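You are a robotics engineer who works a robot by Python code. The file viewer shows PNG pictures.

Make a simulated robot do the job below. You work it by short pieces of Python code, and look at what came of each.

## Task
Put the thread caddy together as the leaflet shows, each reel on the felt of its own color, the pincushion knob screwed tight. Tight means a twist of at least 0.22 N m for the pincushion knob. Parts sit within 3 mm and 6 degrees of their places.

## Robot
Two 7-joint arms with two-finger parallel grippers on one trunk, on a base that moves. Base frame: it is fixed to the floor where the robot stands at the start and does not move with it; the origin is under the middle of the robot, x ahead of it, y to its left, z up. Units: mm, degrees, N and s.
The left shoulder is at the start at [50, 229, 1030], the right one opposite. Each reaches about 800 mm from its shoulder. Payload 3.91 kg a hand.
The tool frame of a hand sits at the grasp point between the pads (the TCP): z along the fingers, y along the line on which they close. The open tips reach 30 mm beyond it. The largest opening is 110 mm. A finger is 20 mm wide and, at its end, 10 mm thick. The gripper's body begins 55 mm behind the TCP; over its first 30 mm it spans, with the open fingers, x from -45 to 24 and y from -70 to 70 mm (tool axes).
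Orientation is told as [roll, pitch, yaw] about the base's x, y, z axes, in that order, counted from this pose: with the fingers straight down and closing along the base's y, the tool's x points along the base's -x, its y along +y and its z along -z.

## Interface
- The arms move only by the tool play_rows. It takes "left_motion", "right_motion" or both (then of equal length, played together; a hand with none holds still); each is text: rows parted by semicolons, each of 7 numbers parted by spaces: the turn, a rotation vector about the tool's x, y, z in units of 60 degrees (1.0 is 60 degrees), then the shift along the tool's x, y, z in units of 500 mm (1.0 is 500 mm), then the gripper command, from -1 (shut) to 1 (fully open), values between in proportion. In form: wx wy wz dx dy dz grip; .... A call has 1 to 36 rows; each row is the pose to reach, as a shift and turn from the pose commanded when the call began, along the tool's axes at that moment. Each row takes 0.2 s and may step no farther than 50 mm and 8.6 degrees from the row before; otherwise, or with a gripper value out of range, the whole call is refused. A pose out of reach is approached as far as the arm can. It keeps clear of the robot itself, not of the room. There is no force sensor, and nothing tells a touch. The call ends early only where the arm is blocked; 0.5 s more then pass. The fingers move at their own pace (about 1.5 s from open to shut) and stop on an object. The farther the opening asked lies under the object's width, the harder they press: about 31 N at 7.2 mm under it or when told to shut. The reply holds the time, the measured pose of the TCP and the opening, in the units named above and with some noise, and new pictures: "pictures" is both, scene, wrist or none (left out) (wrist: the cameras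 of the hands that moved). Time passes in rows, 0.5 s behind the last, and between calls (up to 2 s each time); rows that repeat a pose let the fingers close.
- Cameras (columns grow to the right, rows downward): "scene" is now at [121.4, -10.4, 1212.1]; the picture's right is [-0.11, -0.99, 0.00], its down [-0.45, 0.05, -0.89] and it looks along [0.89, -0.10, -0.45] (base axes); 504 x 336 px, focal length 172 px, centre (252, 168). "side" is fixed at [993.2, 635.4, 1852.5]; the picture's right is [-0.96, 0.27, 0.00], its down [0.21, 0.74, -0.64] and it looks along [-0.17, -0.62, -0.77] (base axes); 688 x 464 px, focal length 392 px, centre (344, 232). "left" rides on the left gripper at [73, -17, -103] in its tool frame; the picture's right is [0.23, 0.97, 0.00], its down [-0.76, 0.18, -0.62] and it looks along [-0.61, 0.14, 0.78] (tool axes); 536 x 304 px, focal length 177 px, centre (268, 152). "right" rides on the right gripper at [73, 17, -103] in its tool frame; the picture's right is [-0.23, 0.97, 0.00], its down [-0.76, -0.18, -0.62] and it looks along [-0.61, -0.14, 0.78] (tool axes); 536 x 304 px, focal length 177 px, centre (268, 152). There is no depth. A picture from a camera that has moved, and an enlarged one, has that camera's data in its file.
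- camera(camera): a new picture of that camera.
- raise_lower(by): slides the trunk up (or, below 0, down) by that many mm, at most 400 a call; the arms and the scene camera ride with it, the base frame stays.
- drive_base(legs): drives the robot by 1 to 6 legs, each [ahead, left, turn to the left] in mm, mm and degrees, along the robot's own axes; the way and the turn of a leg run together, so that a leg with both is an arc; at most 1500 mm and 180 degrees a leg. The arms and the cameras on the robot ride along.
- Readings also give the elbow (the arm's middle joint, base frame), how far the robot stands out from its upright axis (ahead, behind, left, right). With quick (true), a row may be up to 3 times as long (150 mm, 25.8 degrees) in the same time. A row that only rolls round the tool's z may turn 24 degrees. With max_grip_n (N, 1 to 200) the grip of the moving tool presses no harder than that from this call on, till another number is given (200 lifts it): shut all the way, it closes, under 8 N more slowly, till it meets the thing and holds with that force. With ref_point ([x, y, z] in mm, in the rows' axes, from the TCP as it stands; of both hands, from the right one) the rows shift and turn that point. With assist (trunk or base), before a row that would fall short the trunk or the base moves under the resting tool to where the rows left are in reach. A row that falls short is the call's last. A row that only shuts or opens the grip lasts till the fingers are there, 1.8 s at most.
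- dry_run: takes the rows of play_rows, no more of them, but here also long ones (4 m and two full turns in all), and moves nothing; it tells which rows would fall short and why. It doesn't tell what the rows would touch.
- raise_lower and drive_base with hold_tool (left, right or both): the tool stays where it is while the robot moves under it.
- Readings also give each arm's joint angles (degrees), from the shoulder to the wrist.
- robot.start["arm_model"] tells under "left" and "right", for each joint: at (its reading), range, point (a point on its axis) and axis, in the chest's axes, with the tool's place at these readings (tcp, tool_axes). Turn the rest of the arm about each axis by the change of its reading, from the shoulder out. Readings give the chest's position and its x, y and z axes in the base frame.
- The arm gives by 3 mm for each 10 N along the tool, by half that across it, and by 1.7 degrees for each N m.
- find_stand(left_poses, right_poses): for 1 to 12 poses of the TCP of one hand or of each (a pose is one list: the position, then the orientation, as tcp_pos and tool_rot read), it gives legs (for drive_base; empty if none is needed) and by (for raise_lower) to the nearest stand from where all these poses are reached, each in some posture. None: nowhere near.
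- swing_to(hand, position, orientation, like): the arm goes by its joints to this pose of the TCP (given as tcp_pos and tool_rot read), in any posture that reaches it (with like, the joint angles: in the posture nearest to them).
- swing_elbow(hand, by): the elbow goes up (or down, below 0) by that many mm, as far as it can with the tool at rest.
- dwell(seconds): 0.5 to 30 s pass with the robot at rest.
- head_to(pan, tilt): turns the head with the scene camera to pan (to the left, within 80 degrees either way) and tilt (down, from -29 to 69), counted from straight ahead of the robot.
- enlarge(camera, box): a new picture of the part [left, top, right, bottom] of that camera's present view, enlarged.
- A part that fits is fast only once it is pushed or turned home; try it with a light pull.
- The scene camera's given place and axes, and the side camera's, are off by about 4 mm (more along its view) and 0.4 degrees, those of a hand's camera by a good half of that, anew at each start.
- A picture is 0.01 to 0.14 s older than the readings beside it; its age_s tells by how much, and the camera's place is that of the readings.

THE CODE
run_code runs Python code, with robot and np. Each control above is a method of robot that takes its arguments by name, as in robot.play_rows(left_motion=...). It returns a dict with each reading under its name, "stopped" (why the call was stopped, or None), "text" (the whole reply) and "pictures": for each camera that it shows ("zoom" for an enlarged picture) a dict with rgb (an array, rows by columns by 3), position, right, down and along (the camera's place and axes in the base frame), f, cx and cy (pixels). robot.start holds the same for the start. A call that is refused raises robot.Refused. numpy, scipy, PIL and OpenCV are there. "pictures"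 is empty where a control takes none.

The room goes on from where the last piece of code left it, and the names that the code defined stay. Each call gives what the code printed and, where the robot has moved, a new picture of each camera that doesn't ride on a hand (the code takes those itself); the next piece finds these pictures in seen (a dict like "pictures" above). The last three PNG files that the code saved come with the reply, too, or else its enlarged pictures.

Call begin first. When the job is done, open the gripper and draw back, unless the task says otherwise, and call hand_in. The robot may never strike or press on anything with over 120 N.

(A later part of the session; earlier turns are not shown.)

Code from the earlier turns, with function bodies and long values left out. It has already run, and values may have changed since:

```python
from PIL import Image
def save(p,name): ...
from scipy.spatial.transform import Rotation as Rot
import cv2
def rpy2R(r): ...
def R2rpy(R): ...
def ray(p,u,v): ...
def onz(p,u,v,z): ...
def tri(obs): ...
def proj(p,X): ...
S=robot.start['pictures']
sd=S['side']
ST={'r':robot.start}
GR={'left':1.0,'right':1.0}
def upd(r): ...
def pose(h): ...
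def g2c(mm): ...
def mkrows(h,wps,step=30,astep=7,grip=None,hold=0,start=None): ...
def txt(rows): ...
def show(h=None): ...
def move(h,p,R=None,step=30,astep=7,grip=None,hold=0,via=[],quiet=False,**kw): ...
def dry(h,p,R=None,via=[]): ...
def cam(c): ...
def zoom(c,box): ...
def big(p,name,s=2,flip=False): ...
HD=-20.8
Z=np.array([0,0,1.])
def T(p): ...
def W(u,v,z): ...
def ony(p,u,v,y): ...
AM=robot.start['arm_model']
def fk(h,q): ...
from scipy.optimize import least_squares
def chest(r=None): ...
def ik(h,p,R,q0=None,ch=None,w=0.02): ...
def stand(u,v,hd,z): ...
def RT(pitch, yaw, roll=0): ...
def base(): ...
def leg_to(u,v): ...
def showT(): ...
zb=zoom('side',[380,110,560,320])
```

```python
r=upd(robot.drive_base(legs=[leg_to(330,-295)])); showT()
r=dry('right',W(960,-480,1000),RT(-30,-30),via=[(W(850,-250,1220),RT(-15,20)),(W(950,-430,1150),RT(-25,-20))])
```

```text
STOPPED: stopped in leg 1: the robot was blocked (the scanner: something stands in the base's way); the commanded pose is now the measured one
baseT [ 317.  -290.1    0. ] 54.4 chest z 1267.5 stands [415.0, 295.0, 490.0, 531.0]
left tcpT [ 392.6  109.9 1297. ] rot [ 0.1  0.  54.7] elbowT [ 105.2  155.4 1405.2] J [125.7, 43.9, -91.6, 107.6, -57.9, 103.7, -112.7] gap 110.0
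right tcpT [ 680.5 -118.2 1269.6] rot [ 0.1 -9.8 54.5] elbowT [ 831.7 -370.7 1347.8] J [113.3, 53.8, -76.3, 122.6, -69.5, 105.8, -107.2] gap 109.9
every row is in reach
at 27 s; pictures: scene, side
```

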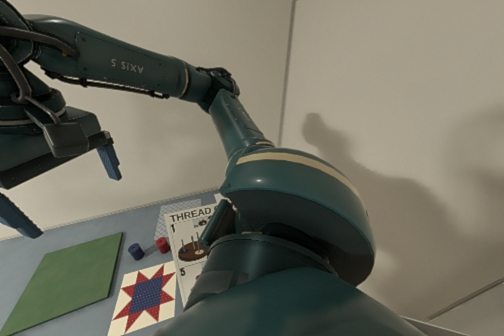

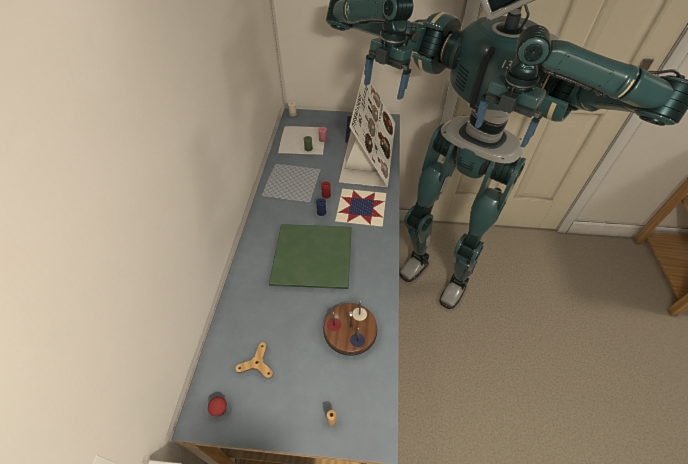

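```python
r=move('right',W(900,-300,1230),RT(-15,10),quiet=True); showT()
r=move('right',W(1000,-450,1130),RT(-25,-20),quiet=True); showT()
p=cam('right'); big(p,'a.png',2,flip=True)
```

```text
baseT [ 317.  -290.1    0. ] 54.4 chest z 1267.5 stands [415.0, 295.0, 490.0, 597.0]
left tcpT [ 392.6  110.  1297. ] rot [ 0.1  0.  54.7] elbowT [ 105.2  155.4 1405.2] J [125.7, 43.9, -91.6, 107.6, -57.9, 103.7, -112.7] gap 110.0
right tcpT [ 901.2 -303.4 1230.1] rot [  0.1 -14.9  10. ] elbowT [ 778.8 -566.2 1271.3] J [104.5, 94.6, -74.4, 115.4, -92.0, 111.1, -117.8] gap 109.9
baseT [ 316.9 -290.     0. ] 54.4 chest z 1270.7 stands [415.0, 295.0, 490.0, 687.0]
left tcpT [ 392.3  110.  1296.7] rot [ 0.1  0.  54.7] elbowT [ 102.6  158.6 1407.7] J [125.4, 44.0, -91.6, 108.0, -58.1, 103.4, -112.6] gap 110.0
right tcpT [ 999.6 -448.4 1130.8] rot [  0.  -25.  -19.9] elbowT [ 717.7 -631.4 1244.3] J [104.3, 112.3, -93.2, 106.7, -115.6, 91.5, -113.8] gap 109.9
at 31 s; pictures: scene, side, a.png
```

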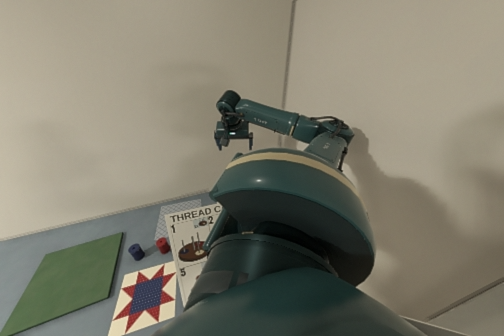

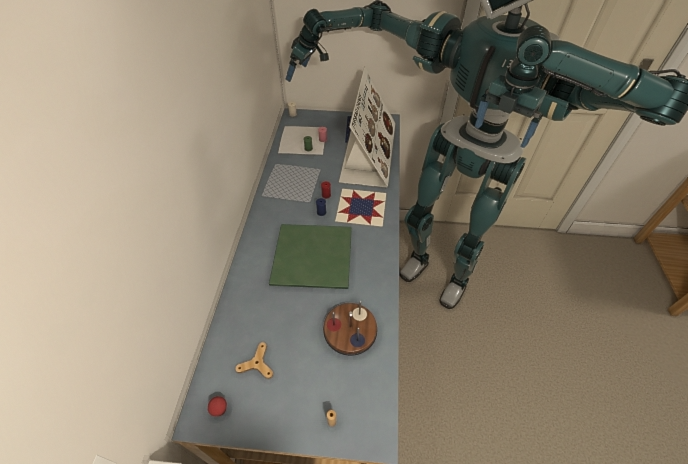

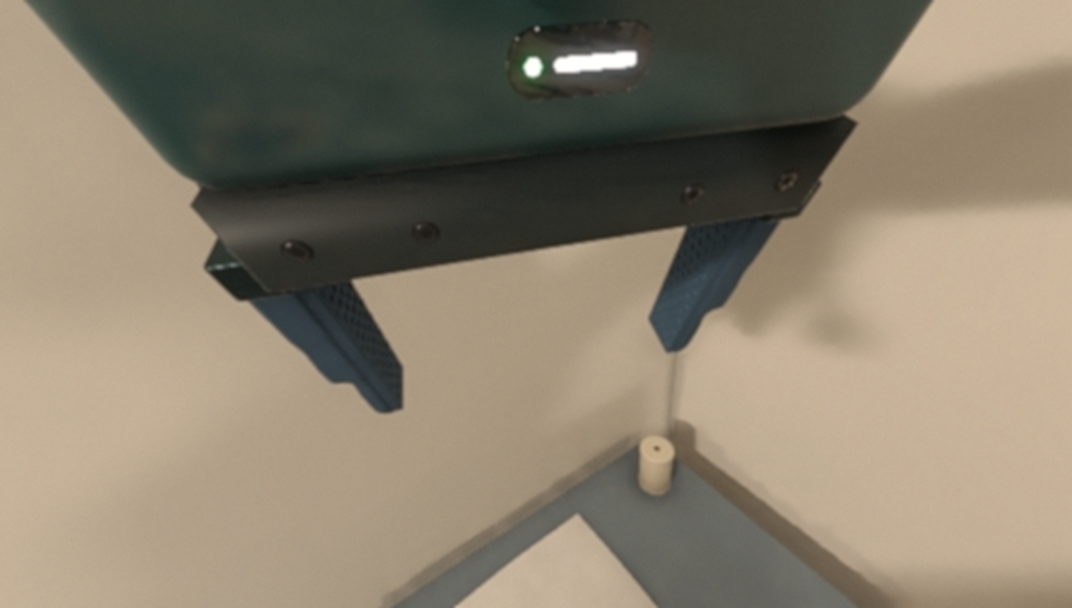

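```python
r=upd(robot.swing_elbow(hand='right',by=120)); print(r['text'][:200]); showT()
p=cam('right')
uv=proj(p,W(1087,-617,830)); print(uv)
def zoomat(c,X,half=40,pic=None):
    pic=pic or cam(c)
    uv=proj(pic,X); H,Wd=pic['rgb'].shape[:2]
    hw=half; hh=half*H/Wd
    x0=np.clip(uv[0]-hw,0,Wd-2*hw); y0=np.clip(uv[1]-hh,0,H-2*hh)
    return zoom(c,[x0,y0,x0+2*hw,y0+2*hh])
h1=zoomat('right',W(1087,-617,830),60); big(h1,'a.png',2)
s1=zoomat('side',W(1087,-617,830),57); big(s1,'b.png',1.5)
```

```text
time_s: 33.4
left_tcp_pos: [404.6, -37.0, 1298.2]
left_tool_rot: [0.1, 0.0, 33.9]
left_finger_gap: 110.0
left_joint angles: [125.6, 43.9, -91.5, 107.7, -58.0, 103.7, -112.6]
left_elbow: [155.0, 106.6,
baseT [ 317.  -290.1    0. ] 54.4 chest z 1268.9 stands [415.0, 295.0, 489.0, 688.0]
left tcpT [ 391.4  109.1 1298.2] rot [ 0.1  0.  54.7] elbowT [ 107.   154.7 1404.8] J [125.6, 43.9, -91.5, 107.7, -58.0, 103.7, -112.6] gap 110.0
right tcpT [ 999.9 -448.6 1131.2] rot [  0.  -25.  -19.9] elbowT [ 707.5 -620.  1365.9] J [47.2, 118.7, -59.8, 106.7, -98.5, 67.7, -106.4] gap 109.9
[212.9  68.5]
at 33 s; pictures: scene, side, a.png, b.png
```

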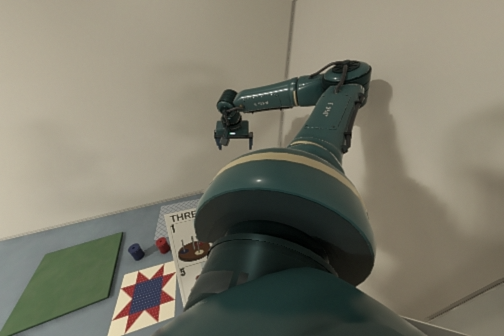

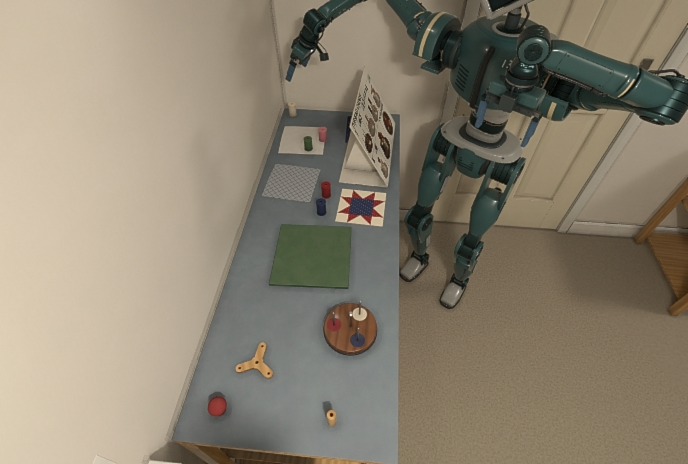

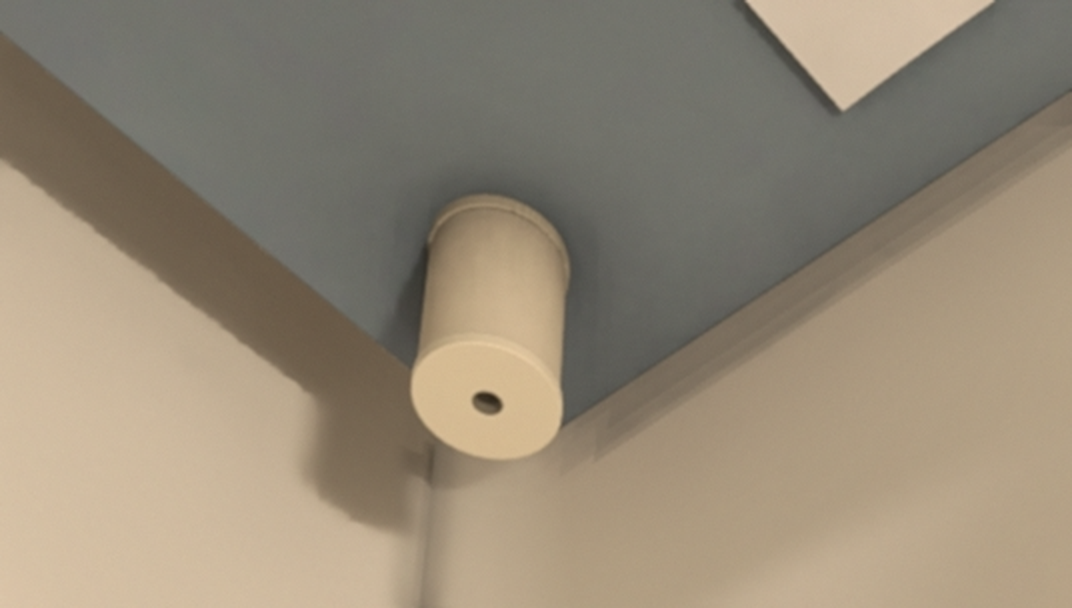

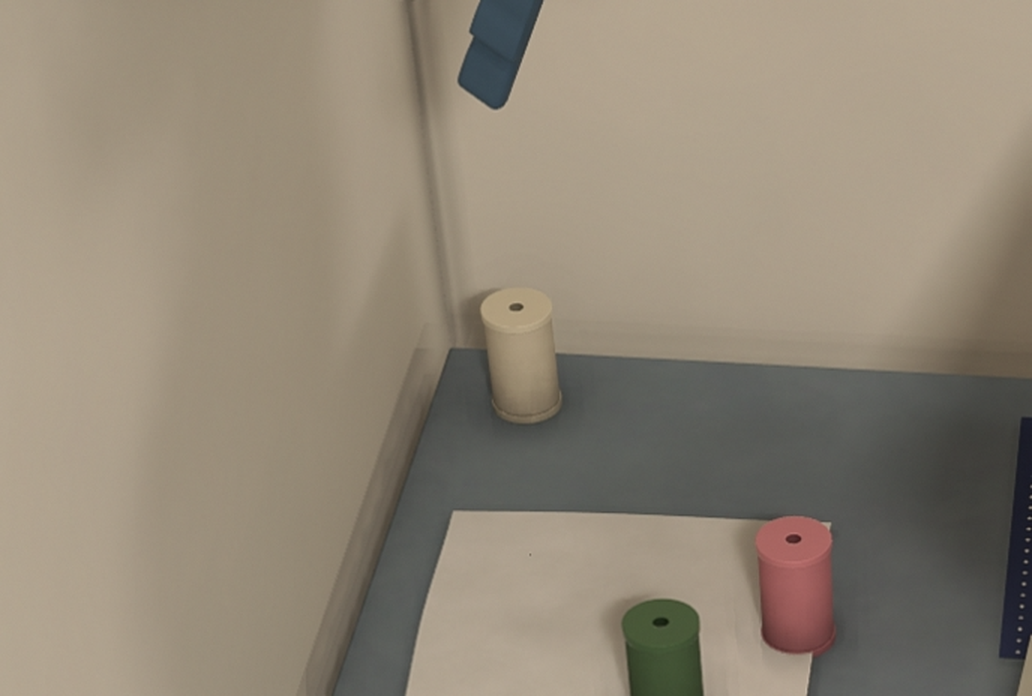

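```python
X,e=tri([(h1,487/2,402/2),(s1,516/1.5,307/1.5)]); print('top',T(X),e)
X,e=tri([(h1,842/2,110/2),(s1,453/1.5,512/1.5)]); print('cloth corner',T(X),e)
# room corner: intersect vertical planes
def vplane(p,u,v):
    o,d=ray(p,u,v); n=np.cross(d,Z); n/=np.linalg.norm(n); return n[:2],n[:2]@o[:2]
sc=cam('scene')
A=[vplane(h1,428/2,560/2),vplane(s1,432/1.5,160/1.5),vplane(sc,288,80),vplane(S['side'],278,50)]
xy=np.linalg.lstsq(np.array([a[0] for a in A]),np.array([a[1] for a in A]),rcond=None)[0]; print('corner',T(np.r_[xy,0]))
print('table edges by hand cam',[T(onz(h1,u/2,v/2,800)) for u,v in [(0,32),(400,358),(570,424),(1070,92)]])
r=dry('right',W(1040,-560,940),RT(-30,-40))
r=move('right',W(1020,-510,1030),RT(-30,-35),quiet=True); showT()
```

```text
top [1092.8 -642.8  838.5] [2.58, 2.58]
cloth corner [1111.6 -537.2  787.1] [2.56, 2.56]
corner [1149.6 -738.9    0. ]
table edges by hand cam [array([ 982.6, -678.9,  800. ]), array([1092.2, -678.7,  800. ]), array([1136.4, -658. ,  800. ]), array([1137.1, -484. ,  800. ])]
every row is in reach
baseT [ 317.  -290.1    0. ] 54.4 chest z 1268.7 stands [415.0, 295.0, 490.0, 726.0]
left tcpT [ 391.2  109.5 1297.7] rot [ 0.1  0.  54.7] elbowT [ 105.9  155.8 1408.2] J [125.5, 44.0, -91.5, 107.7, -58.0, 103.6, -112.6] gap 110.0
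right tcpT [1018.9 -509.7 1029.3] rot [  0.2 -29.9 -35.2] elbowT [ 732.3 -607.3 1351.3] J [42.0, 113.4, -75.5, 99.9, -112.0, 54.6, -84.7] gap 109.9
at 35 s; pictures: scene, side
```

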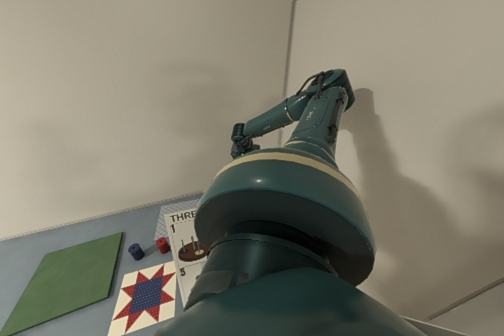

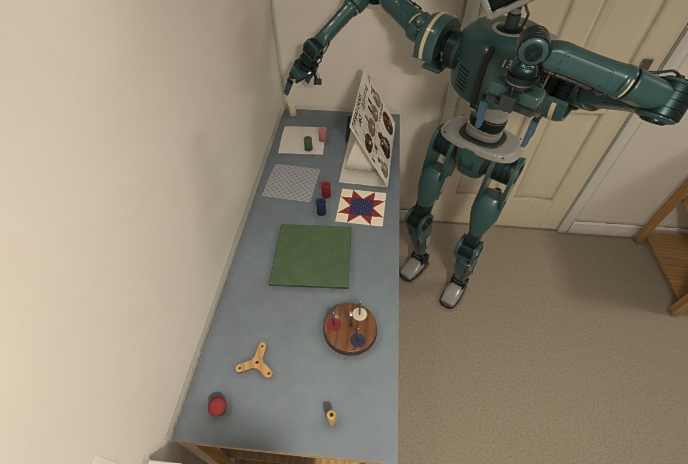

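```python
r=move('right',W(1000,-550,940),RT(-35,-40),quiet=True); showT()
h2=zoomat('right',W(1093,-643,815),90); big(h2,'a.png',2)
big(cam('right'),'b.png',2,flip=True)
```

```text
baseT [ 317.  -290.1    0. ] 54.4 chest z 1266.8 stands [415.0, 295.0, 489.0, 741.0]
left tcpT [ 391.5  109.5 1297.9] rot [ 0.1  0.  54.7] elbowT [ 105.7  154.9 1401.8] J [125.8, 43.8, -91.4, 107.3, -57.8, 103.9, -112.7] gap 110.0
right tcpT [1001.9 -550.   939.7] rot [ -0.2 -34.9 -39.8] elbowT [ 754.9 -591.9 1319.7] J [38.5, 106.6, -88.9, 97.0, -129.4, 46.5, -62.1] gap 109.9
at 36 s; pictures: scene, side, a.png, b.png
```

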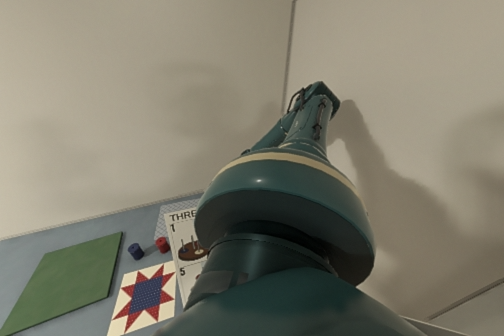

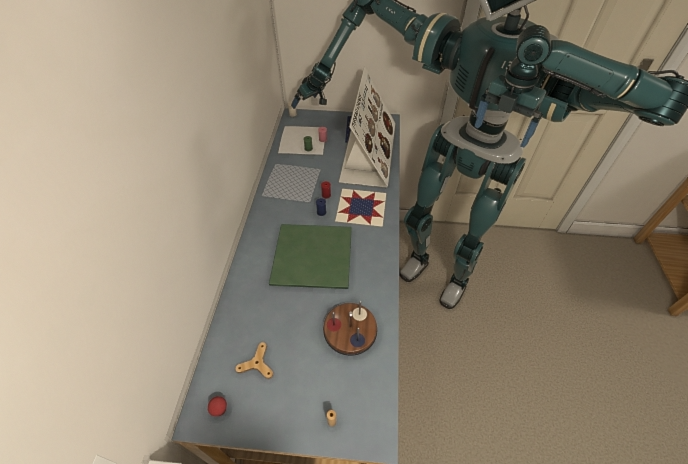

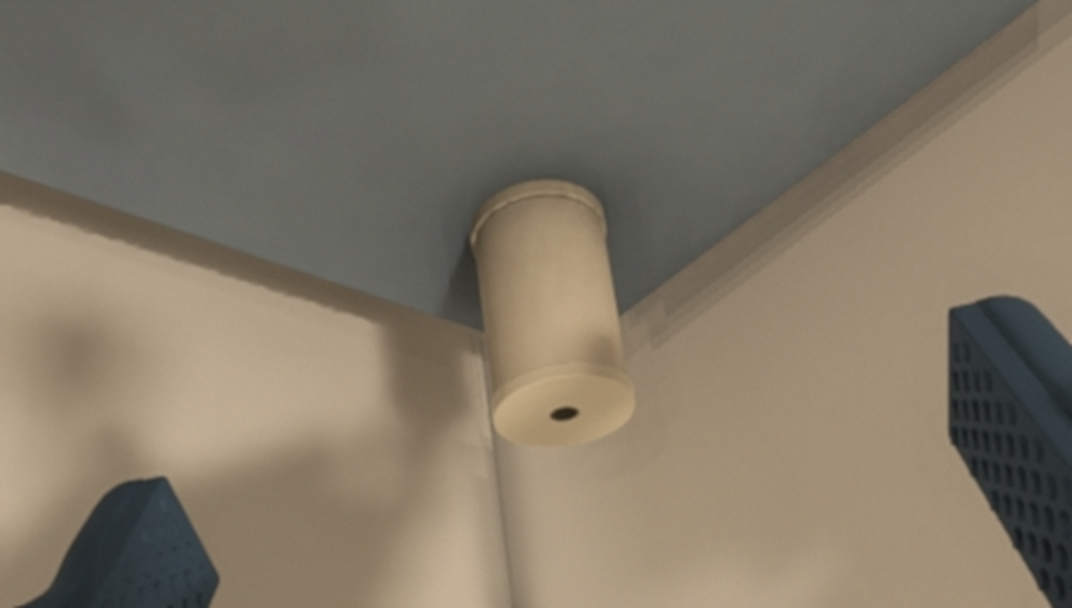

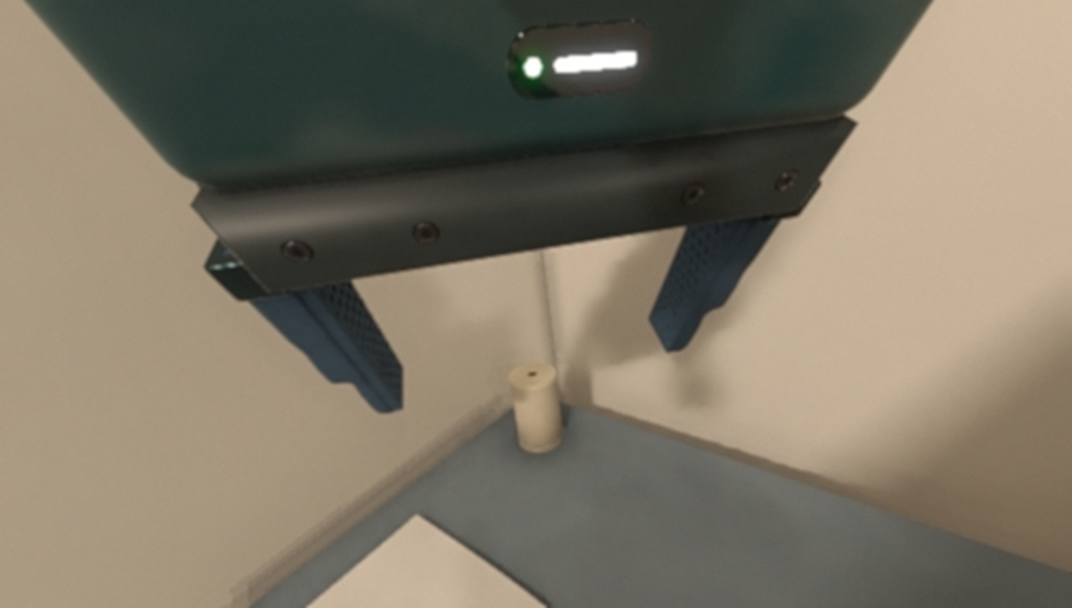

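```python
X,e=tri([(h1,487/2,402/2),(h2,564/2,413.5/2)]); print('top',T(X),e); CT=X
p=cam('right')
X,e=tri([(h1,842/2,110/2),(p,536-417/2,304-515/2)]); print('cloth corner',T(X),e)
def circ(c,r,n=60,ax=Z):
    a=np.cross(ax,[1,0,0.]);a/=np.linalg.norm(a);b=np.cross(ax,a)
    t=np.linspace(0,2*np.pi,n); return np.array(c)+r*(np.outer(np.cos(t),a)+np.outer(np.sin(t),b))
def overlay(p,curves,name,s=2,flip=False,pts=[]):
    im=cv2.resize(p['rgb'],None,fx=s,fy=s,interpolation=cv2.INTER_CUBIC).copy()
    cols=[(0,255,0),(255,0,255),(0,255,255),(255,255,0),(255,0,0),(255,255,255)]
    for i,c in enumerate(curves):
        uv=proj(p,c)*s-0.5
        cv2.polylines(im,[np.round(uv*16).astype(np.int32)],False,cols[i%6],1,cv2.LINE_AA,4)
    for X in pts:
        uv=proj(p,X)*s-0.5; cv2.drawMarker(im,(int(round(uv[0])),int(round(uv[1]))),(255,0,0),cv2.MARKER_CROSS,12,1)
    Image.fromarray(im[::-1,::-1] if flip else im).save(name)
overlay(h2,[circ(CT,17),circ(CT-[0,0,57],17)],'a.png')
overlay(h1,[circ(CT,17),circ(CT-[0,0,57],17)],'b.png')
A=[vplane(h1,428/2,560/2),vplane(h2,505/2,540/2),vplane(sc,288,80)]
xy=np.linalg.lstsq(np.array([a[0] for a in A]),np.array([a[1] for a in A]),rcond=None)[0]; print('corner',T(np.r_[xy,0]))
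```

```text
top [1086.4 -631.8  855.8] [0.26, 0.26]
cloth corner [1105.8 -532.1  803.6] [0.07, 0.07]
corner [1153.4 -742.     0. ]
at 36 s; pictures: a.png, b.png
```

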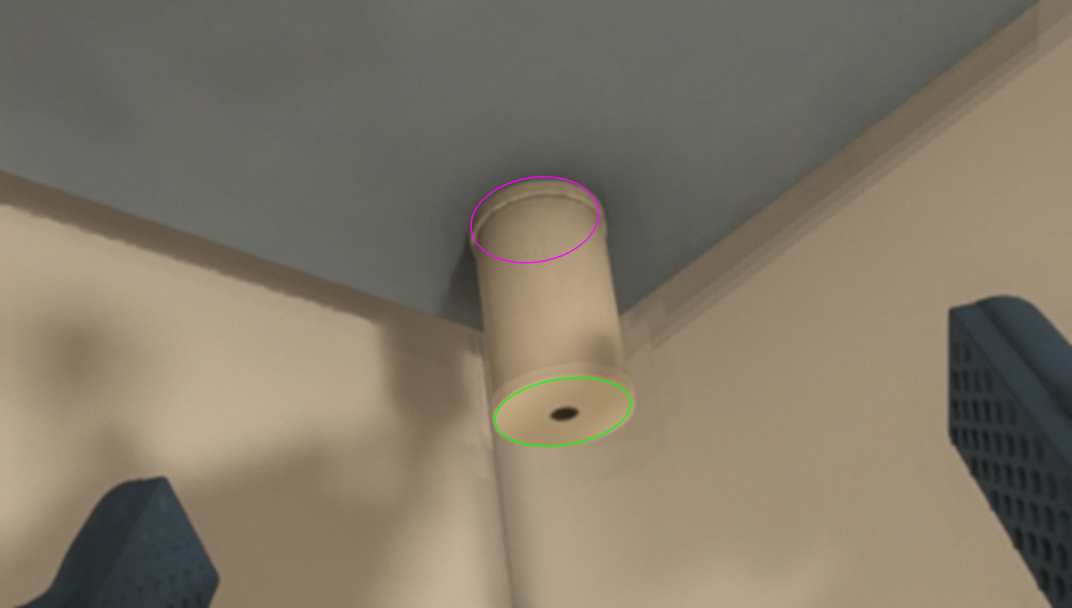

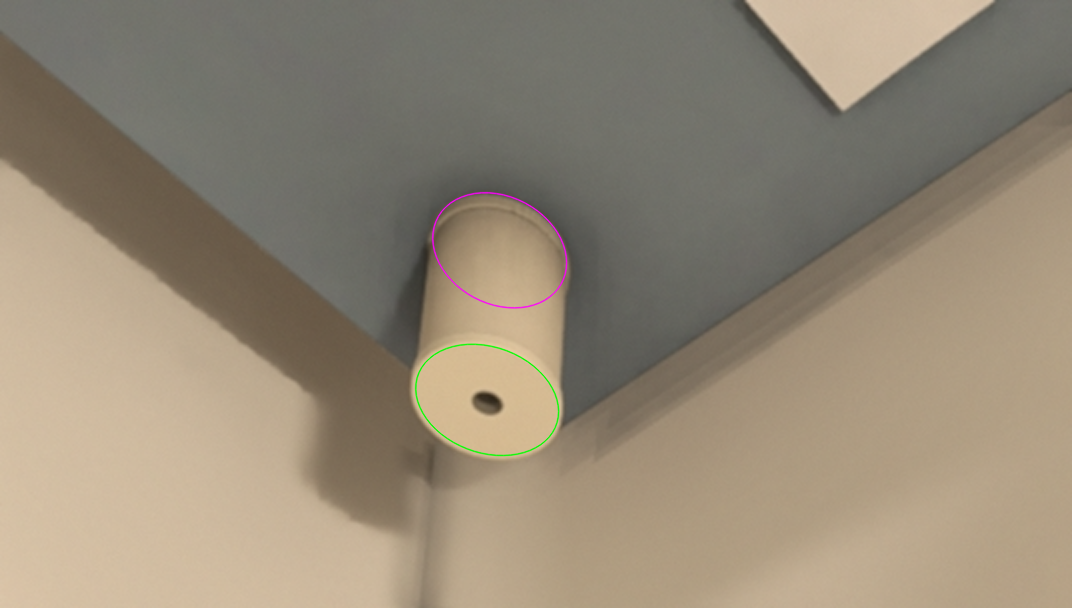

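```python
Rg=RT(-35,-32); G=np.array([CT[0],CT[1],840.])
r=dry('right',G,Rg,via=[(G-Rg[:,2]*70,Rg)])
r=move('right',G-Rg[:,2]*70,Rg,grip=g2c(64),step=15,hold=2,quiet=True); showT()
h3=zoomat('right',CT-[0,0,15],130)
overlay(h3,[circ(CT,17.5),circ(CT-[0,0,55],17.5)],'a.png')
```

```text
every row is in reach
baseT [ 316.9 -290.     0. ] 54.4 chest z 1266.7 stands [415.0, 295.0, 489.0, 814.0]
left tcpT [ 391.4  109.  1296.4] rot [ 0.1  0.  54.7] elbowT [ 105.7  154.9 1401.8] J [125.8, 43.8, -91.4, 107.4, -57.8, 103.9, -112.7] gap 110.0
right tcpT [1053.4 -610.9  897.7] rot [ -0.2 -35.2 -32.3] elbowT [ 775.2 -574.6 1287.6] J [33.3, 98.9, -95.0, 75.1, -124.0, 25.3, -73.6] gap 64.0
at 38 s; pictures: scene, side, a.png
```

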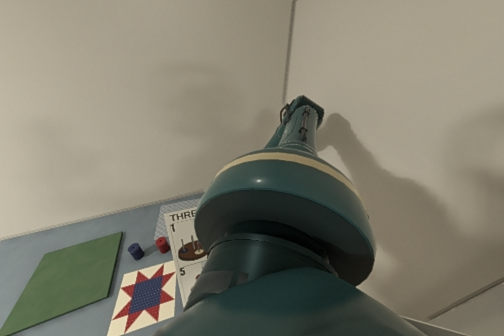

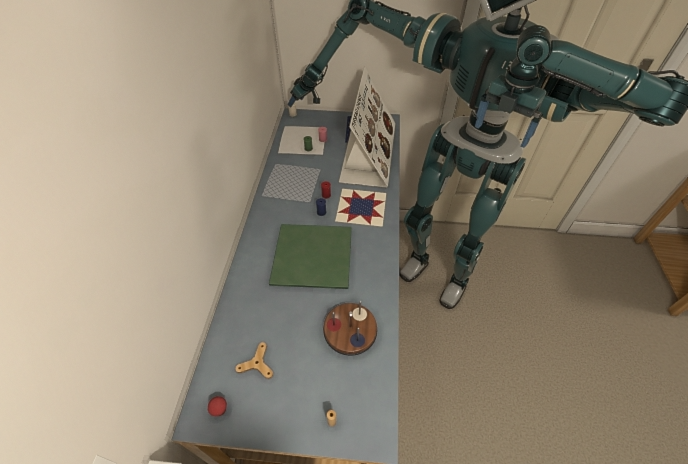

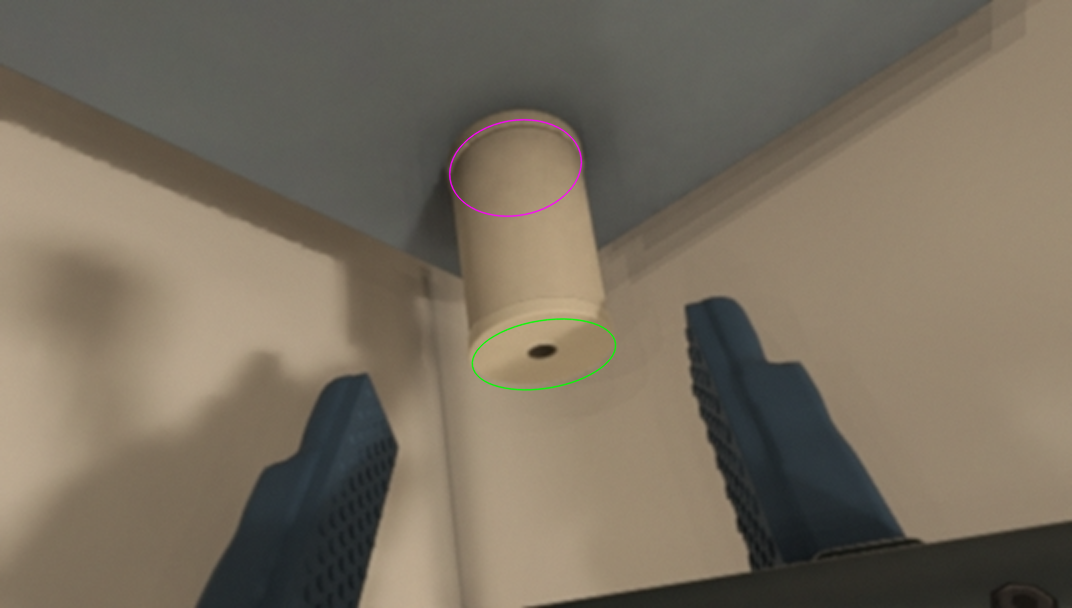

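```python
def grip(h,mm=None,n=2,**kw):
    g=-1.0 if mm is None else g2c(mm); GR[h]=g
    r=upd(robot.play_rows(**{h+'_motion':'; '.join(['0 0 0 0 0 0 %.5f'%g]*n)},**kw))
    print(h,'gap',r[h+'_finger_gap'],'T',T(np.array(r[h+'_tcp_pos'])),np.array(r[h+'_tool_rot'])-[0,0,HD]); return r
X,e=tri([(h1,487/2,402/2),(h2,564/2,413.5/2),(h3,542/2,351.5/2)]); print(T(X),e); CT=X
G=np.array([CT[0],CT[1],839.])
r=move('right',G,Rg,step=8,hold=1,quiet=True); showT()
big(zoomat('right',CT-[0,0,15],160),'a.png',2)
```

```text
[1087.3 -632.9  854.2] [0.31, 0.78, 0.74]
baseT [ 317.  -290.1    0. ] 54.4 chest z 1266.7 stands [415.0, 295.0, 489.0, 854.0]
left tcpT [ 391.7  108.9 1296.4] rot [ 0.1  0.  54.7] elbowT [ 105.7  154.9 1401.8] J [125.8, 43.8, -91.4, 107.4, -57.8, 103.9, -112.7] gap 110.0
right tcpT [1085.8 -633.   838.9] rot [  0.  -35.3 -31.7] elbowT [ 792.9 -540.4 1218.3] J [28.5, 83.6, -98.2, 50.2, -100.8, 15.4, -93.0] gap 64.0
at 40 s; pictures: scene, side, a.png
```

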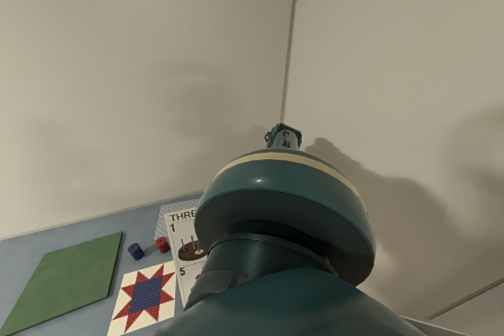

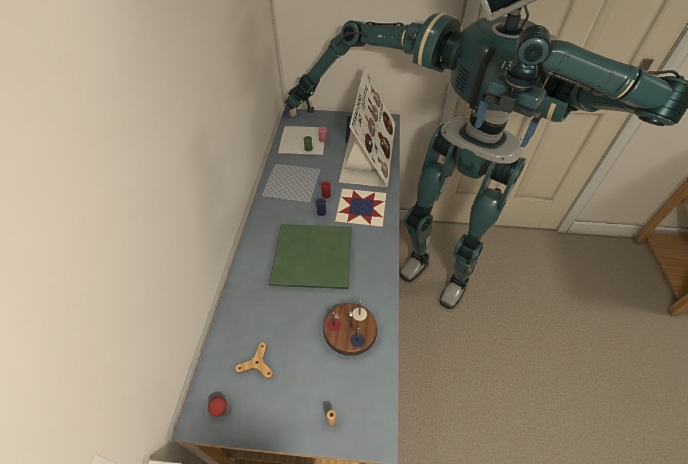

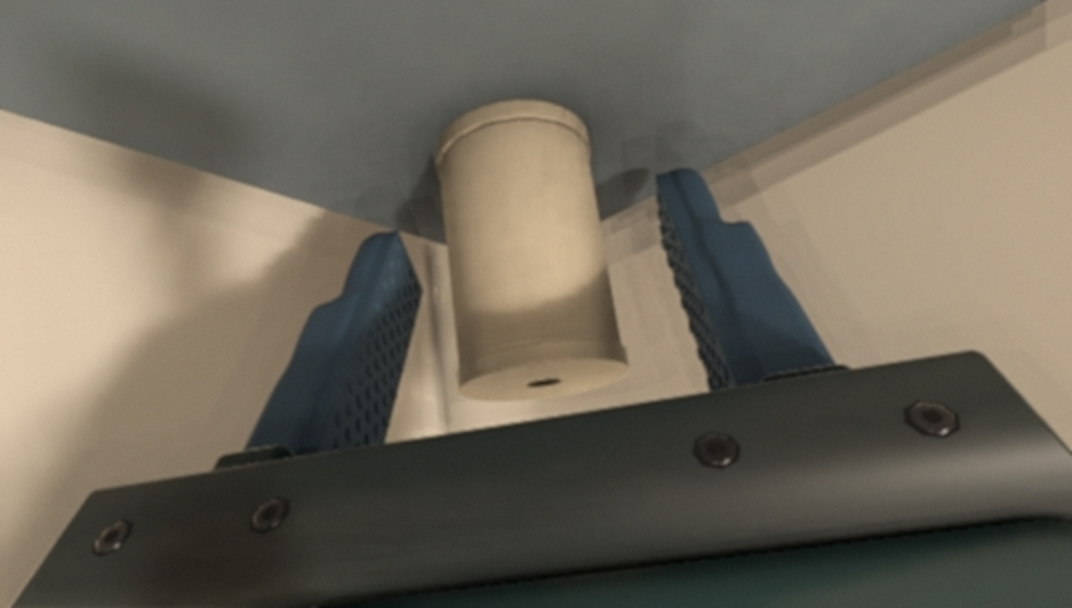

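```python
r=grip('right',None,n=3,max_grip_n=25)
GZ_cream=pose('right')
hg=zoomat('right',CT-[0,0,15],160)
p,R=pose('right')
r=move('right',W(1020,-560,960),R,via=[(p+[0,0,25],R)],step=15,quiet=True); showT()
big(zoomat('right',pose('right')[0],160),'a.png',2); big(hg,'b.png',2)
```

```text
right gap 35.1 T [1085.9 -631.8  838.9] [  0.3 -35.1 -32. ]
baseT [ 317.  -290.1    0. ] 54.4 chest z 1270.2 stands [415.0, 295.0, 490.0, 757.0]
left tcpT [ 391.4  108.9 1296.4] rot [ 0.1  0.  54.7] elbowT [ 104.8  158.3 1403.5] J [125.5, 44.0, -91.6, 107.8, -58.1, 103.6, -112.6] gap 110.0
right tcpT [1020.5 -561.6  961.9] rot [  0.3 -35.  -32.1] elbowT [ 741.8 -599.8 1333.3] J [40.3, 109.6, -90.0, 95.0, -127.9, 39.2, -72.9] gap 0.0
at 45 s; pictures: scene, side, a.png, b.png
```

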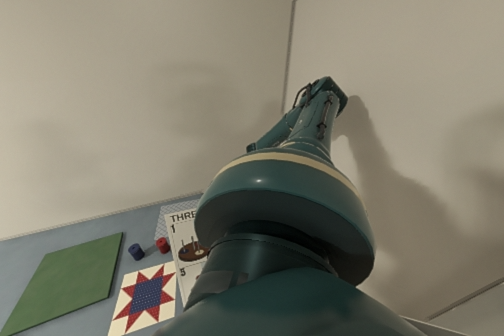

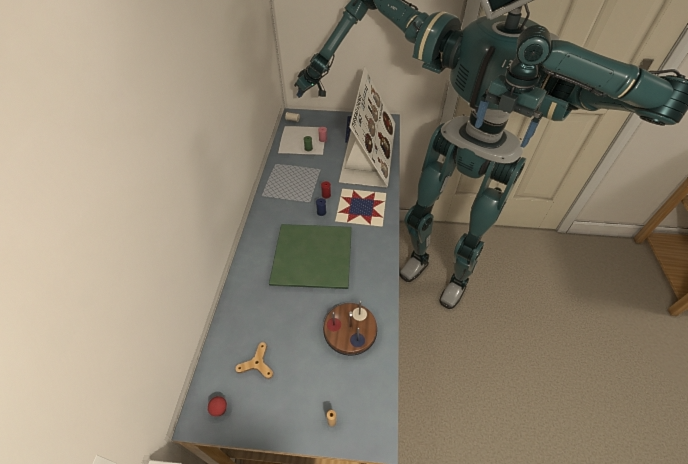

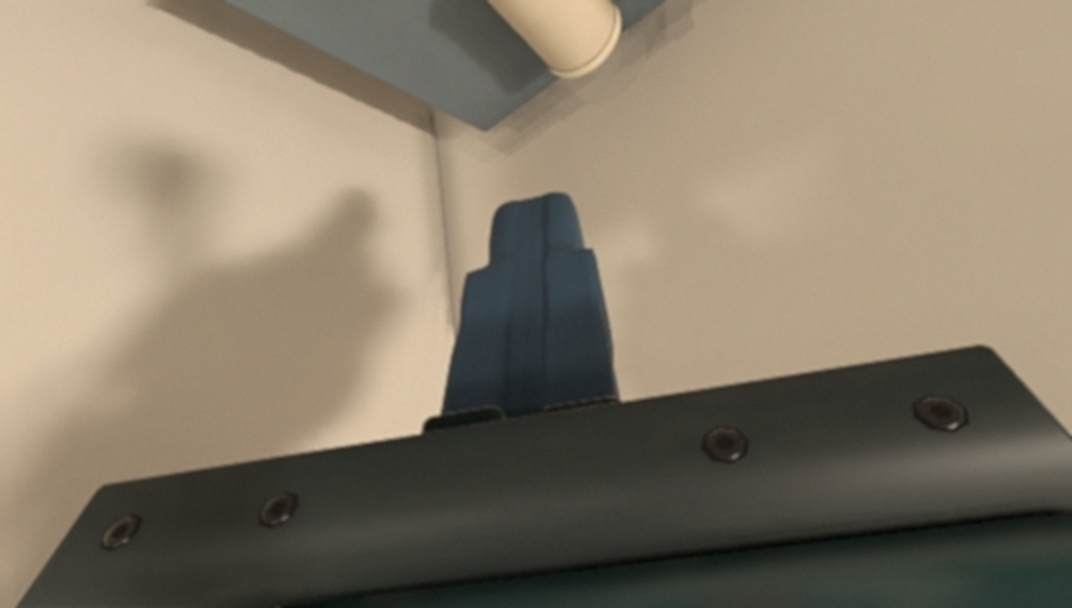

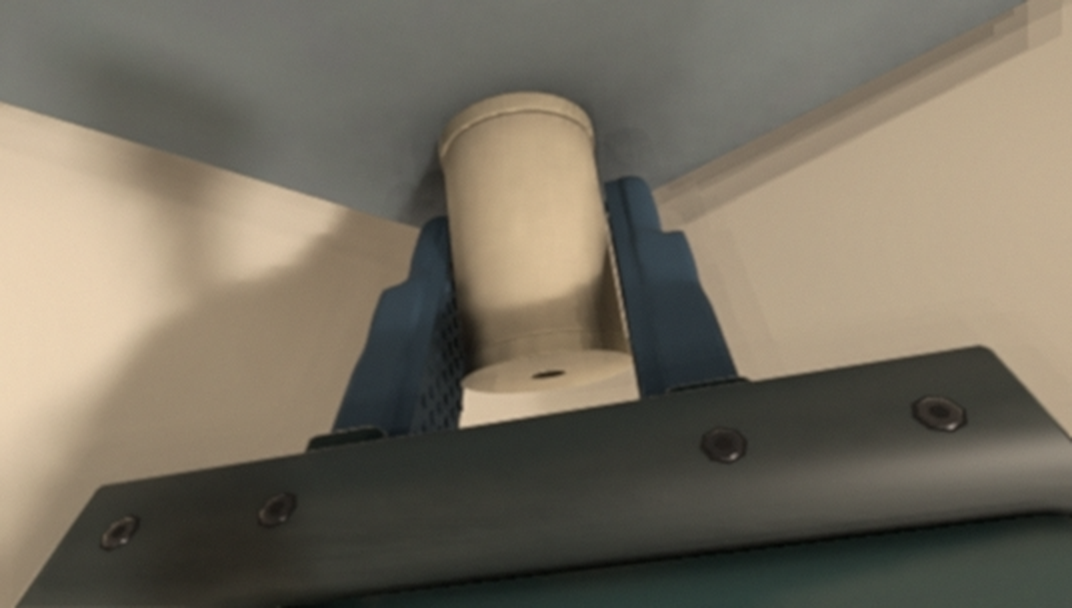

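```python
r=grip('right',64,n=2)
a1=zoomat('side',W(1085,-590,818),57)
h4=zoomat('right',W(1085,-590,818),100); big(h4,'a.png',2)
r=upd(robot.dwell(seconds=1))
a2=zoomat('side',W(1085,-590,818),57); big(a2,'b.png',1.5)
big(cam('right'),'c.png',2,flip=True)
```

```text
right gap 64.7 T [1020.7 -561.8  961.7] [  0.3 -35.  -32. ]
at 47 s; pictures: scene, side, a.png, b.png, c.png
```

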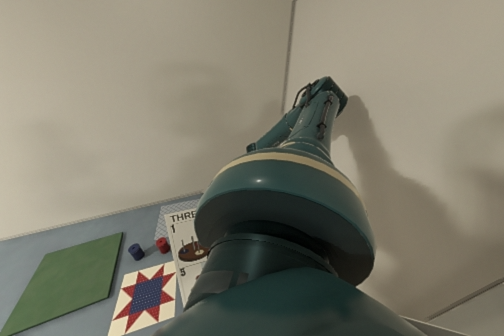

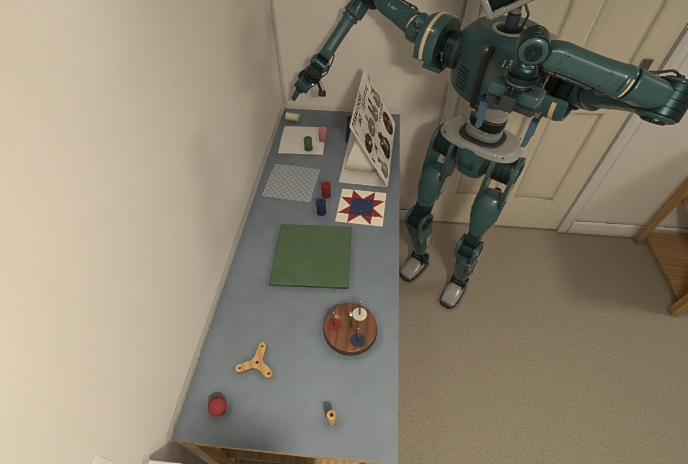

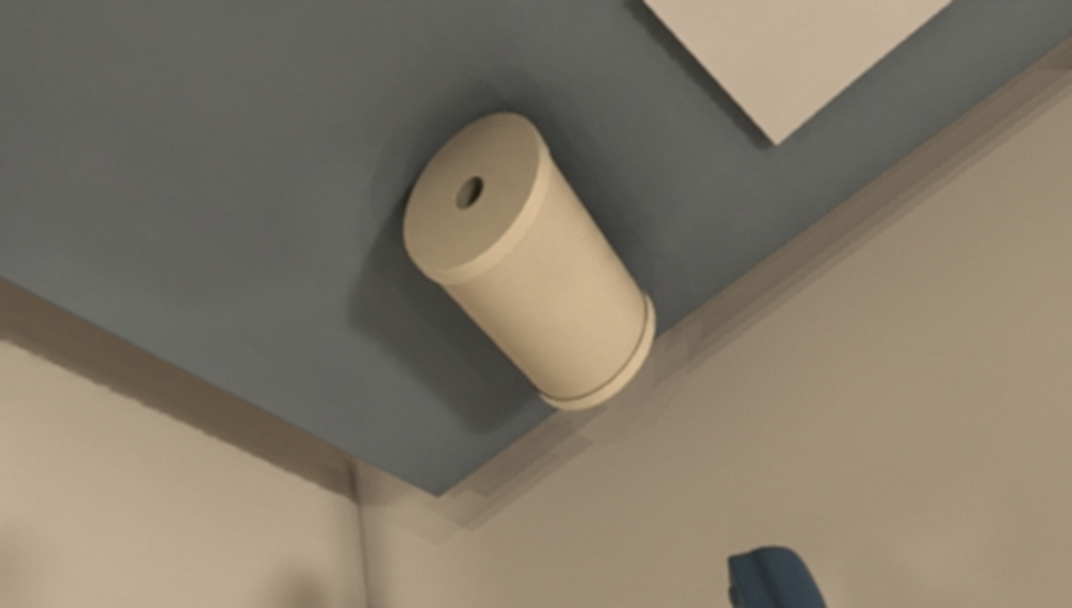

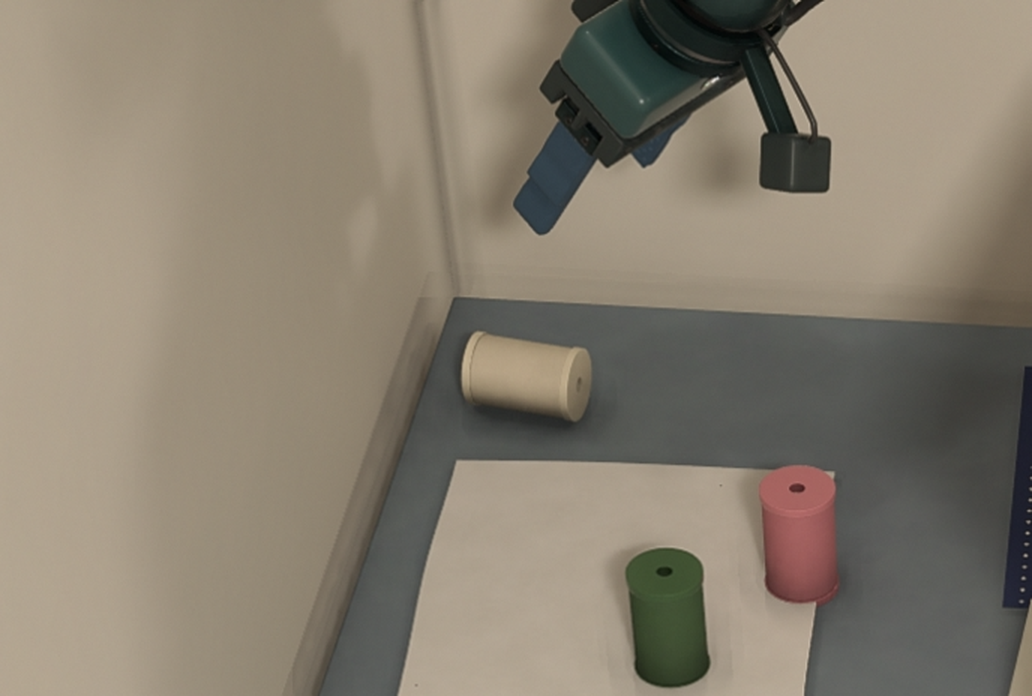

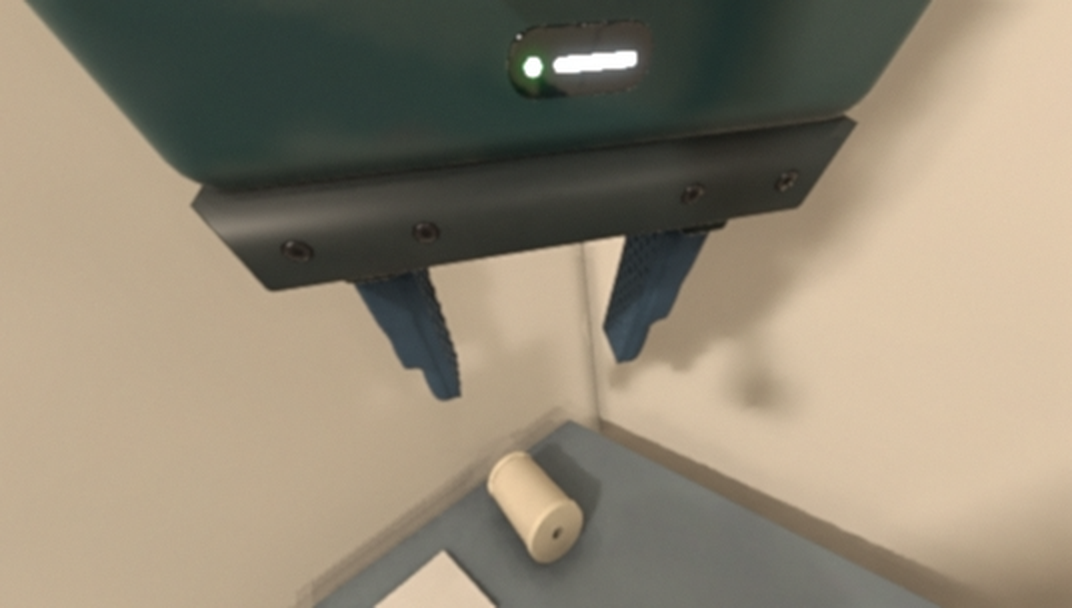

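```python
for z in (1040,1058): print('leaflet top',T(onz(sd,344.5,127,z)),T(onz(sd,363,69,z)))
r=move('right',W(1010,-585,930),RT(-38,-5),step=15,quiet=True); showT()
h5=zoomat('right',W(1090,-595,818),100); big(h5,'a.png',2)
print(T(onz(h4,470/2,192/2,818.5)))
```

```text
leaflet top [ 805.6 -199.3 1040. ] [ 765.6 -605.5 1040. ]
leaflet top [ 803.3 -173.9 1058. ] [ 764.2 -571.1 1058. ]
baseT [ 317.  -290.1    0. ] 54.4 chest z 1267.2 stands [415.0, 295.0, 489.0, 779.0]
left tcpT [ 391.5  108.9 1296.4] rot [ 0.1  0.  54.7] elbowT [ 105.2  156.5 1404.7] J [125.7, 43.9, -91.4, 107.4, -57.8, 103.9, -112.7] gap 110.0
right tcpT [1009.  -583.9  926.7] rot [  0.2 -38.3  -4.9] elbowT [ 723.7 -621.9 1318.6] J [53.5, 112.3, -112.3, 92.6, -163.1, 16.0, -66.1] gap 64.7
[1051.4 -578.9  818.5]
at 48 s; pictures: scene, side, a.png
```

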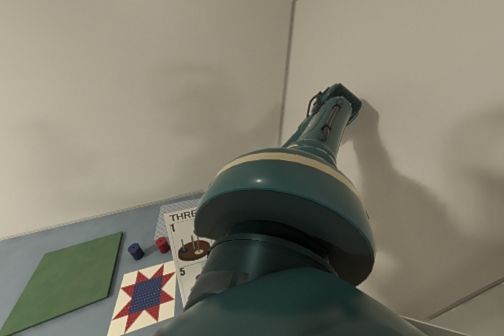

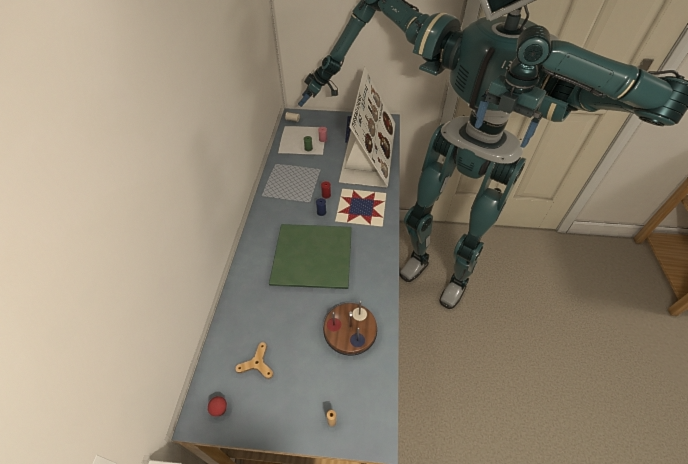

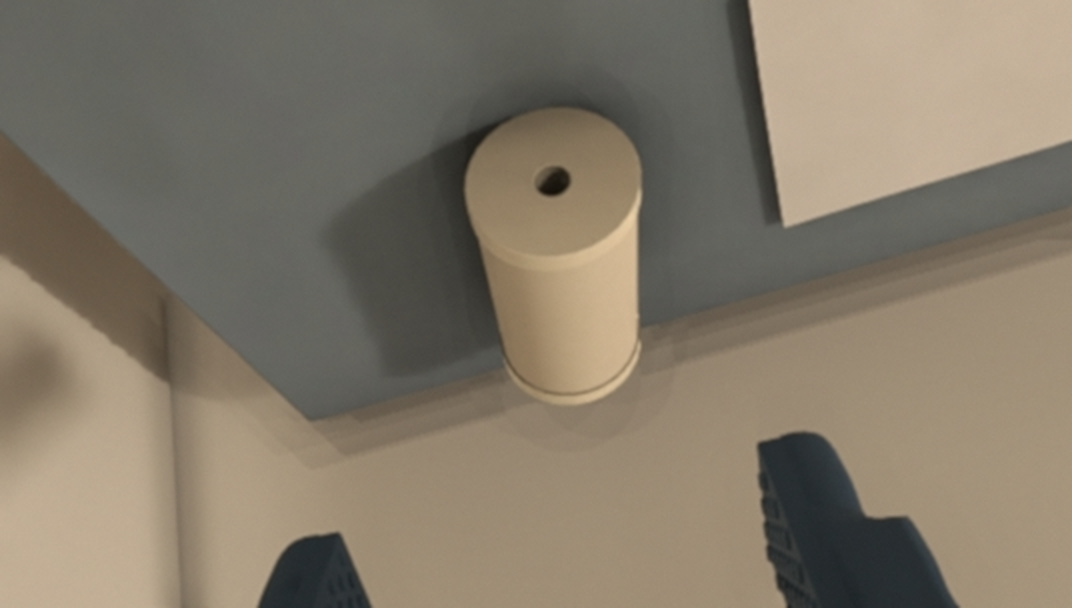

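```python
E,e=tri([(h4,470/2,192/2),(h5,553/2,181/2)]); print(T(E),e)
def circfit_res(p,uvs,c,ax,r):
    # distance in mm between the rays and a circle (in its plane)
    out=[]
    uv=proj(p,circ(c,r,720,ax))
    for q in uvs:
        out.append(np.min(np.linalg.norm(uv-np.array(q),axis=1))*np.linalg.norm(c-p['position'])/p['f'])
    return out
far4=np.array([(541,396),(575,409),(615,394),(645,360),(655,325)])/2
far5=np.array([(505,366),(530,395),(570,405),(610,392),(640,352)])/2
near4=np.array([(404,230),(425,165),(470,124),(510,113),(540,140)])/2
near5=np.array([(465,185),(490,133),(555,108),(620,130),(642,180)])/2
def f(x):
    a=np.radians(x[0]+HD); ax=np.array([np.cos(a),np.sin(a),0])
    return np.r_[circfit_res(h4,far4,E+ax*x[1],ax,x[2]),circfit_res(h5,far5,E+ax*x[1],ax,x[2]),circfit_res(h4,near4,E,ax,x[2]),circfit_res(h5,near5,E,ax,x[2])]
s=least_squares(f,[-10,55,17.7],diff_step=1e-2); print(s.x,s.fun)
a=np.radians(s.x[0]+HD); AX=np.array([np.cos(a),np.sin(a),0]); RL=s.x[1]; yawL=s.x[0]
overlay(h5,[circ(E,s.x[2],ax=AX),circ(E+AX*RL,s.x[2],ax=AX)],'a.png')
Rg=RT(-38,yawL); M=E+AX*RL/2
G=M-Rg[:,2]*15
print(T(M),T(G),'tip z',(G+Rg[:,2]*30+Rg[:,0]*10)[2])
dry('right',G,Rg,via=[(G-Rg[:,2]*50,Rg)])
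q,e,pts=ik('right',G,Rg); print(q,e,T(pts[3]),T(pts[5]))
```

```text
[1052.3 -579.9  818.4] [0.95, 0.95]
[-10.8  55.8  18.1] [0.8 1.4 0.7 0.1 0.3 0.7 1.  0.9 0.5 0.1 0.1 1.2 1.1 1.2 0.1 0.3 0.5 1.4
 1.4 0.5]
[1079.7 -585.1  818.4] [1070.7 -583.4  830.2] tip z 800.409789739104
every row is in reach
[ -22.3   85.1  -43.1   62.1 -161.    10.5  -55.4] 0.2935204707479488 [ 781.1 -561.5 1224.4] [ 956.1 -561.3  979.9]
at 48 s; pictures: scene, side, a.png
```

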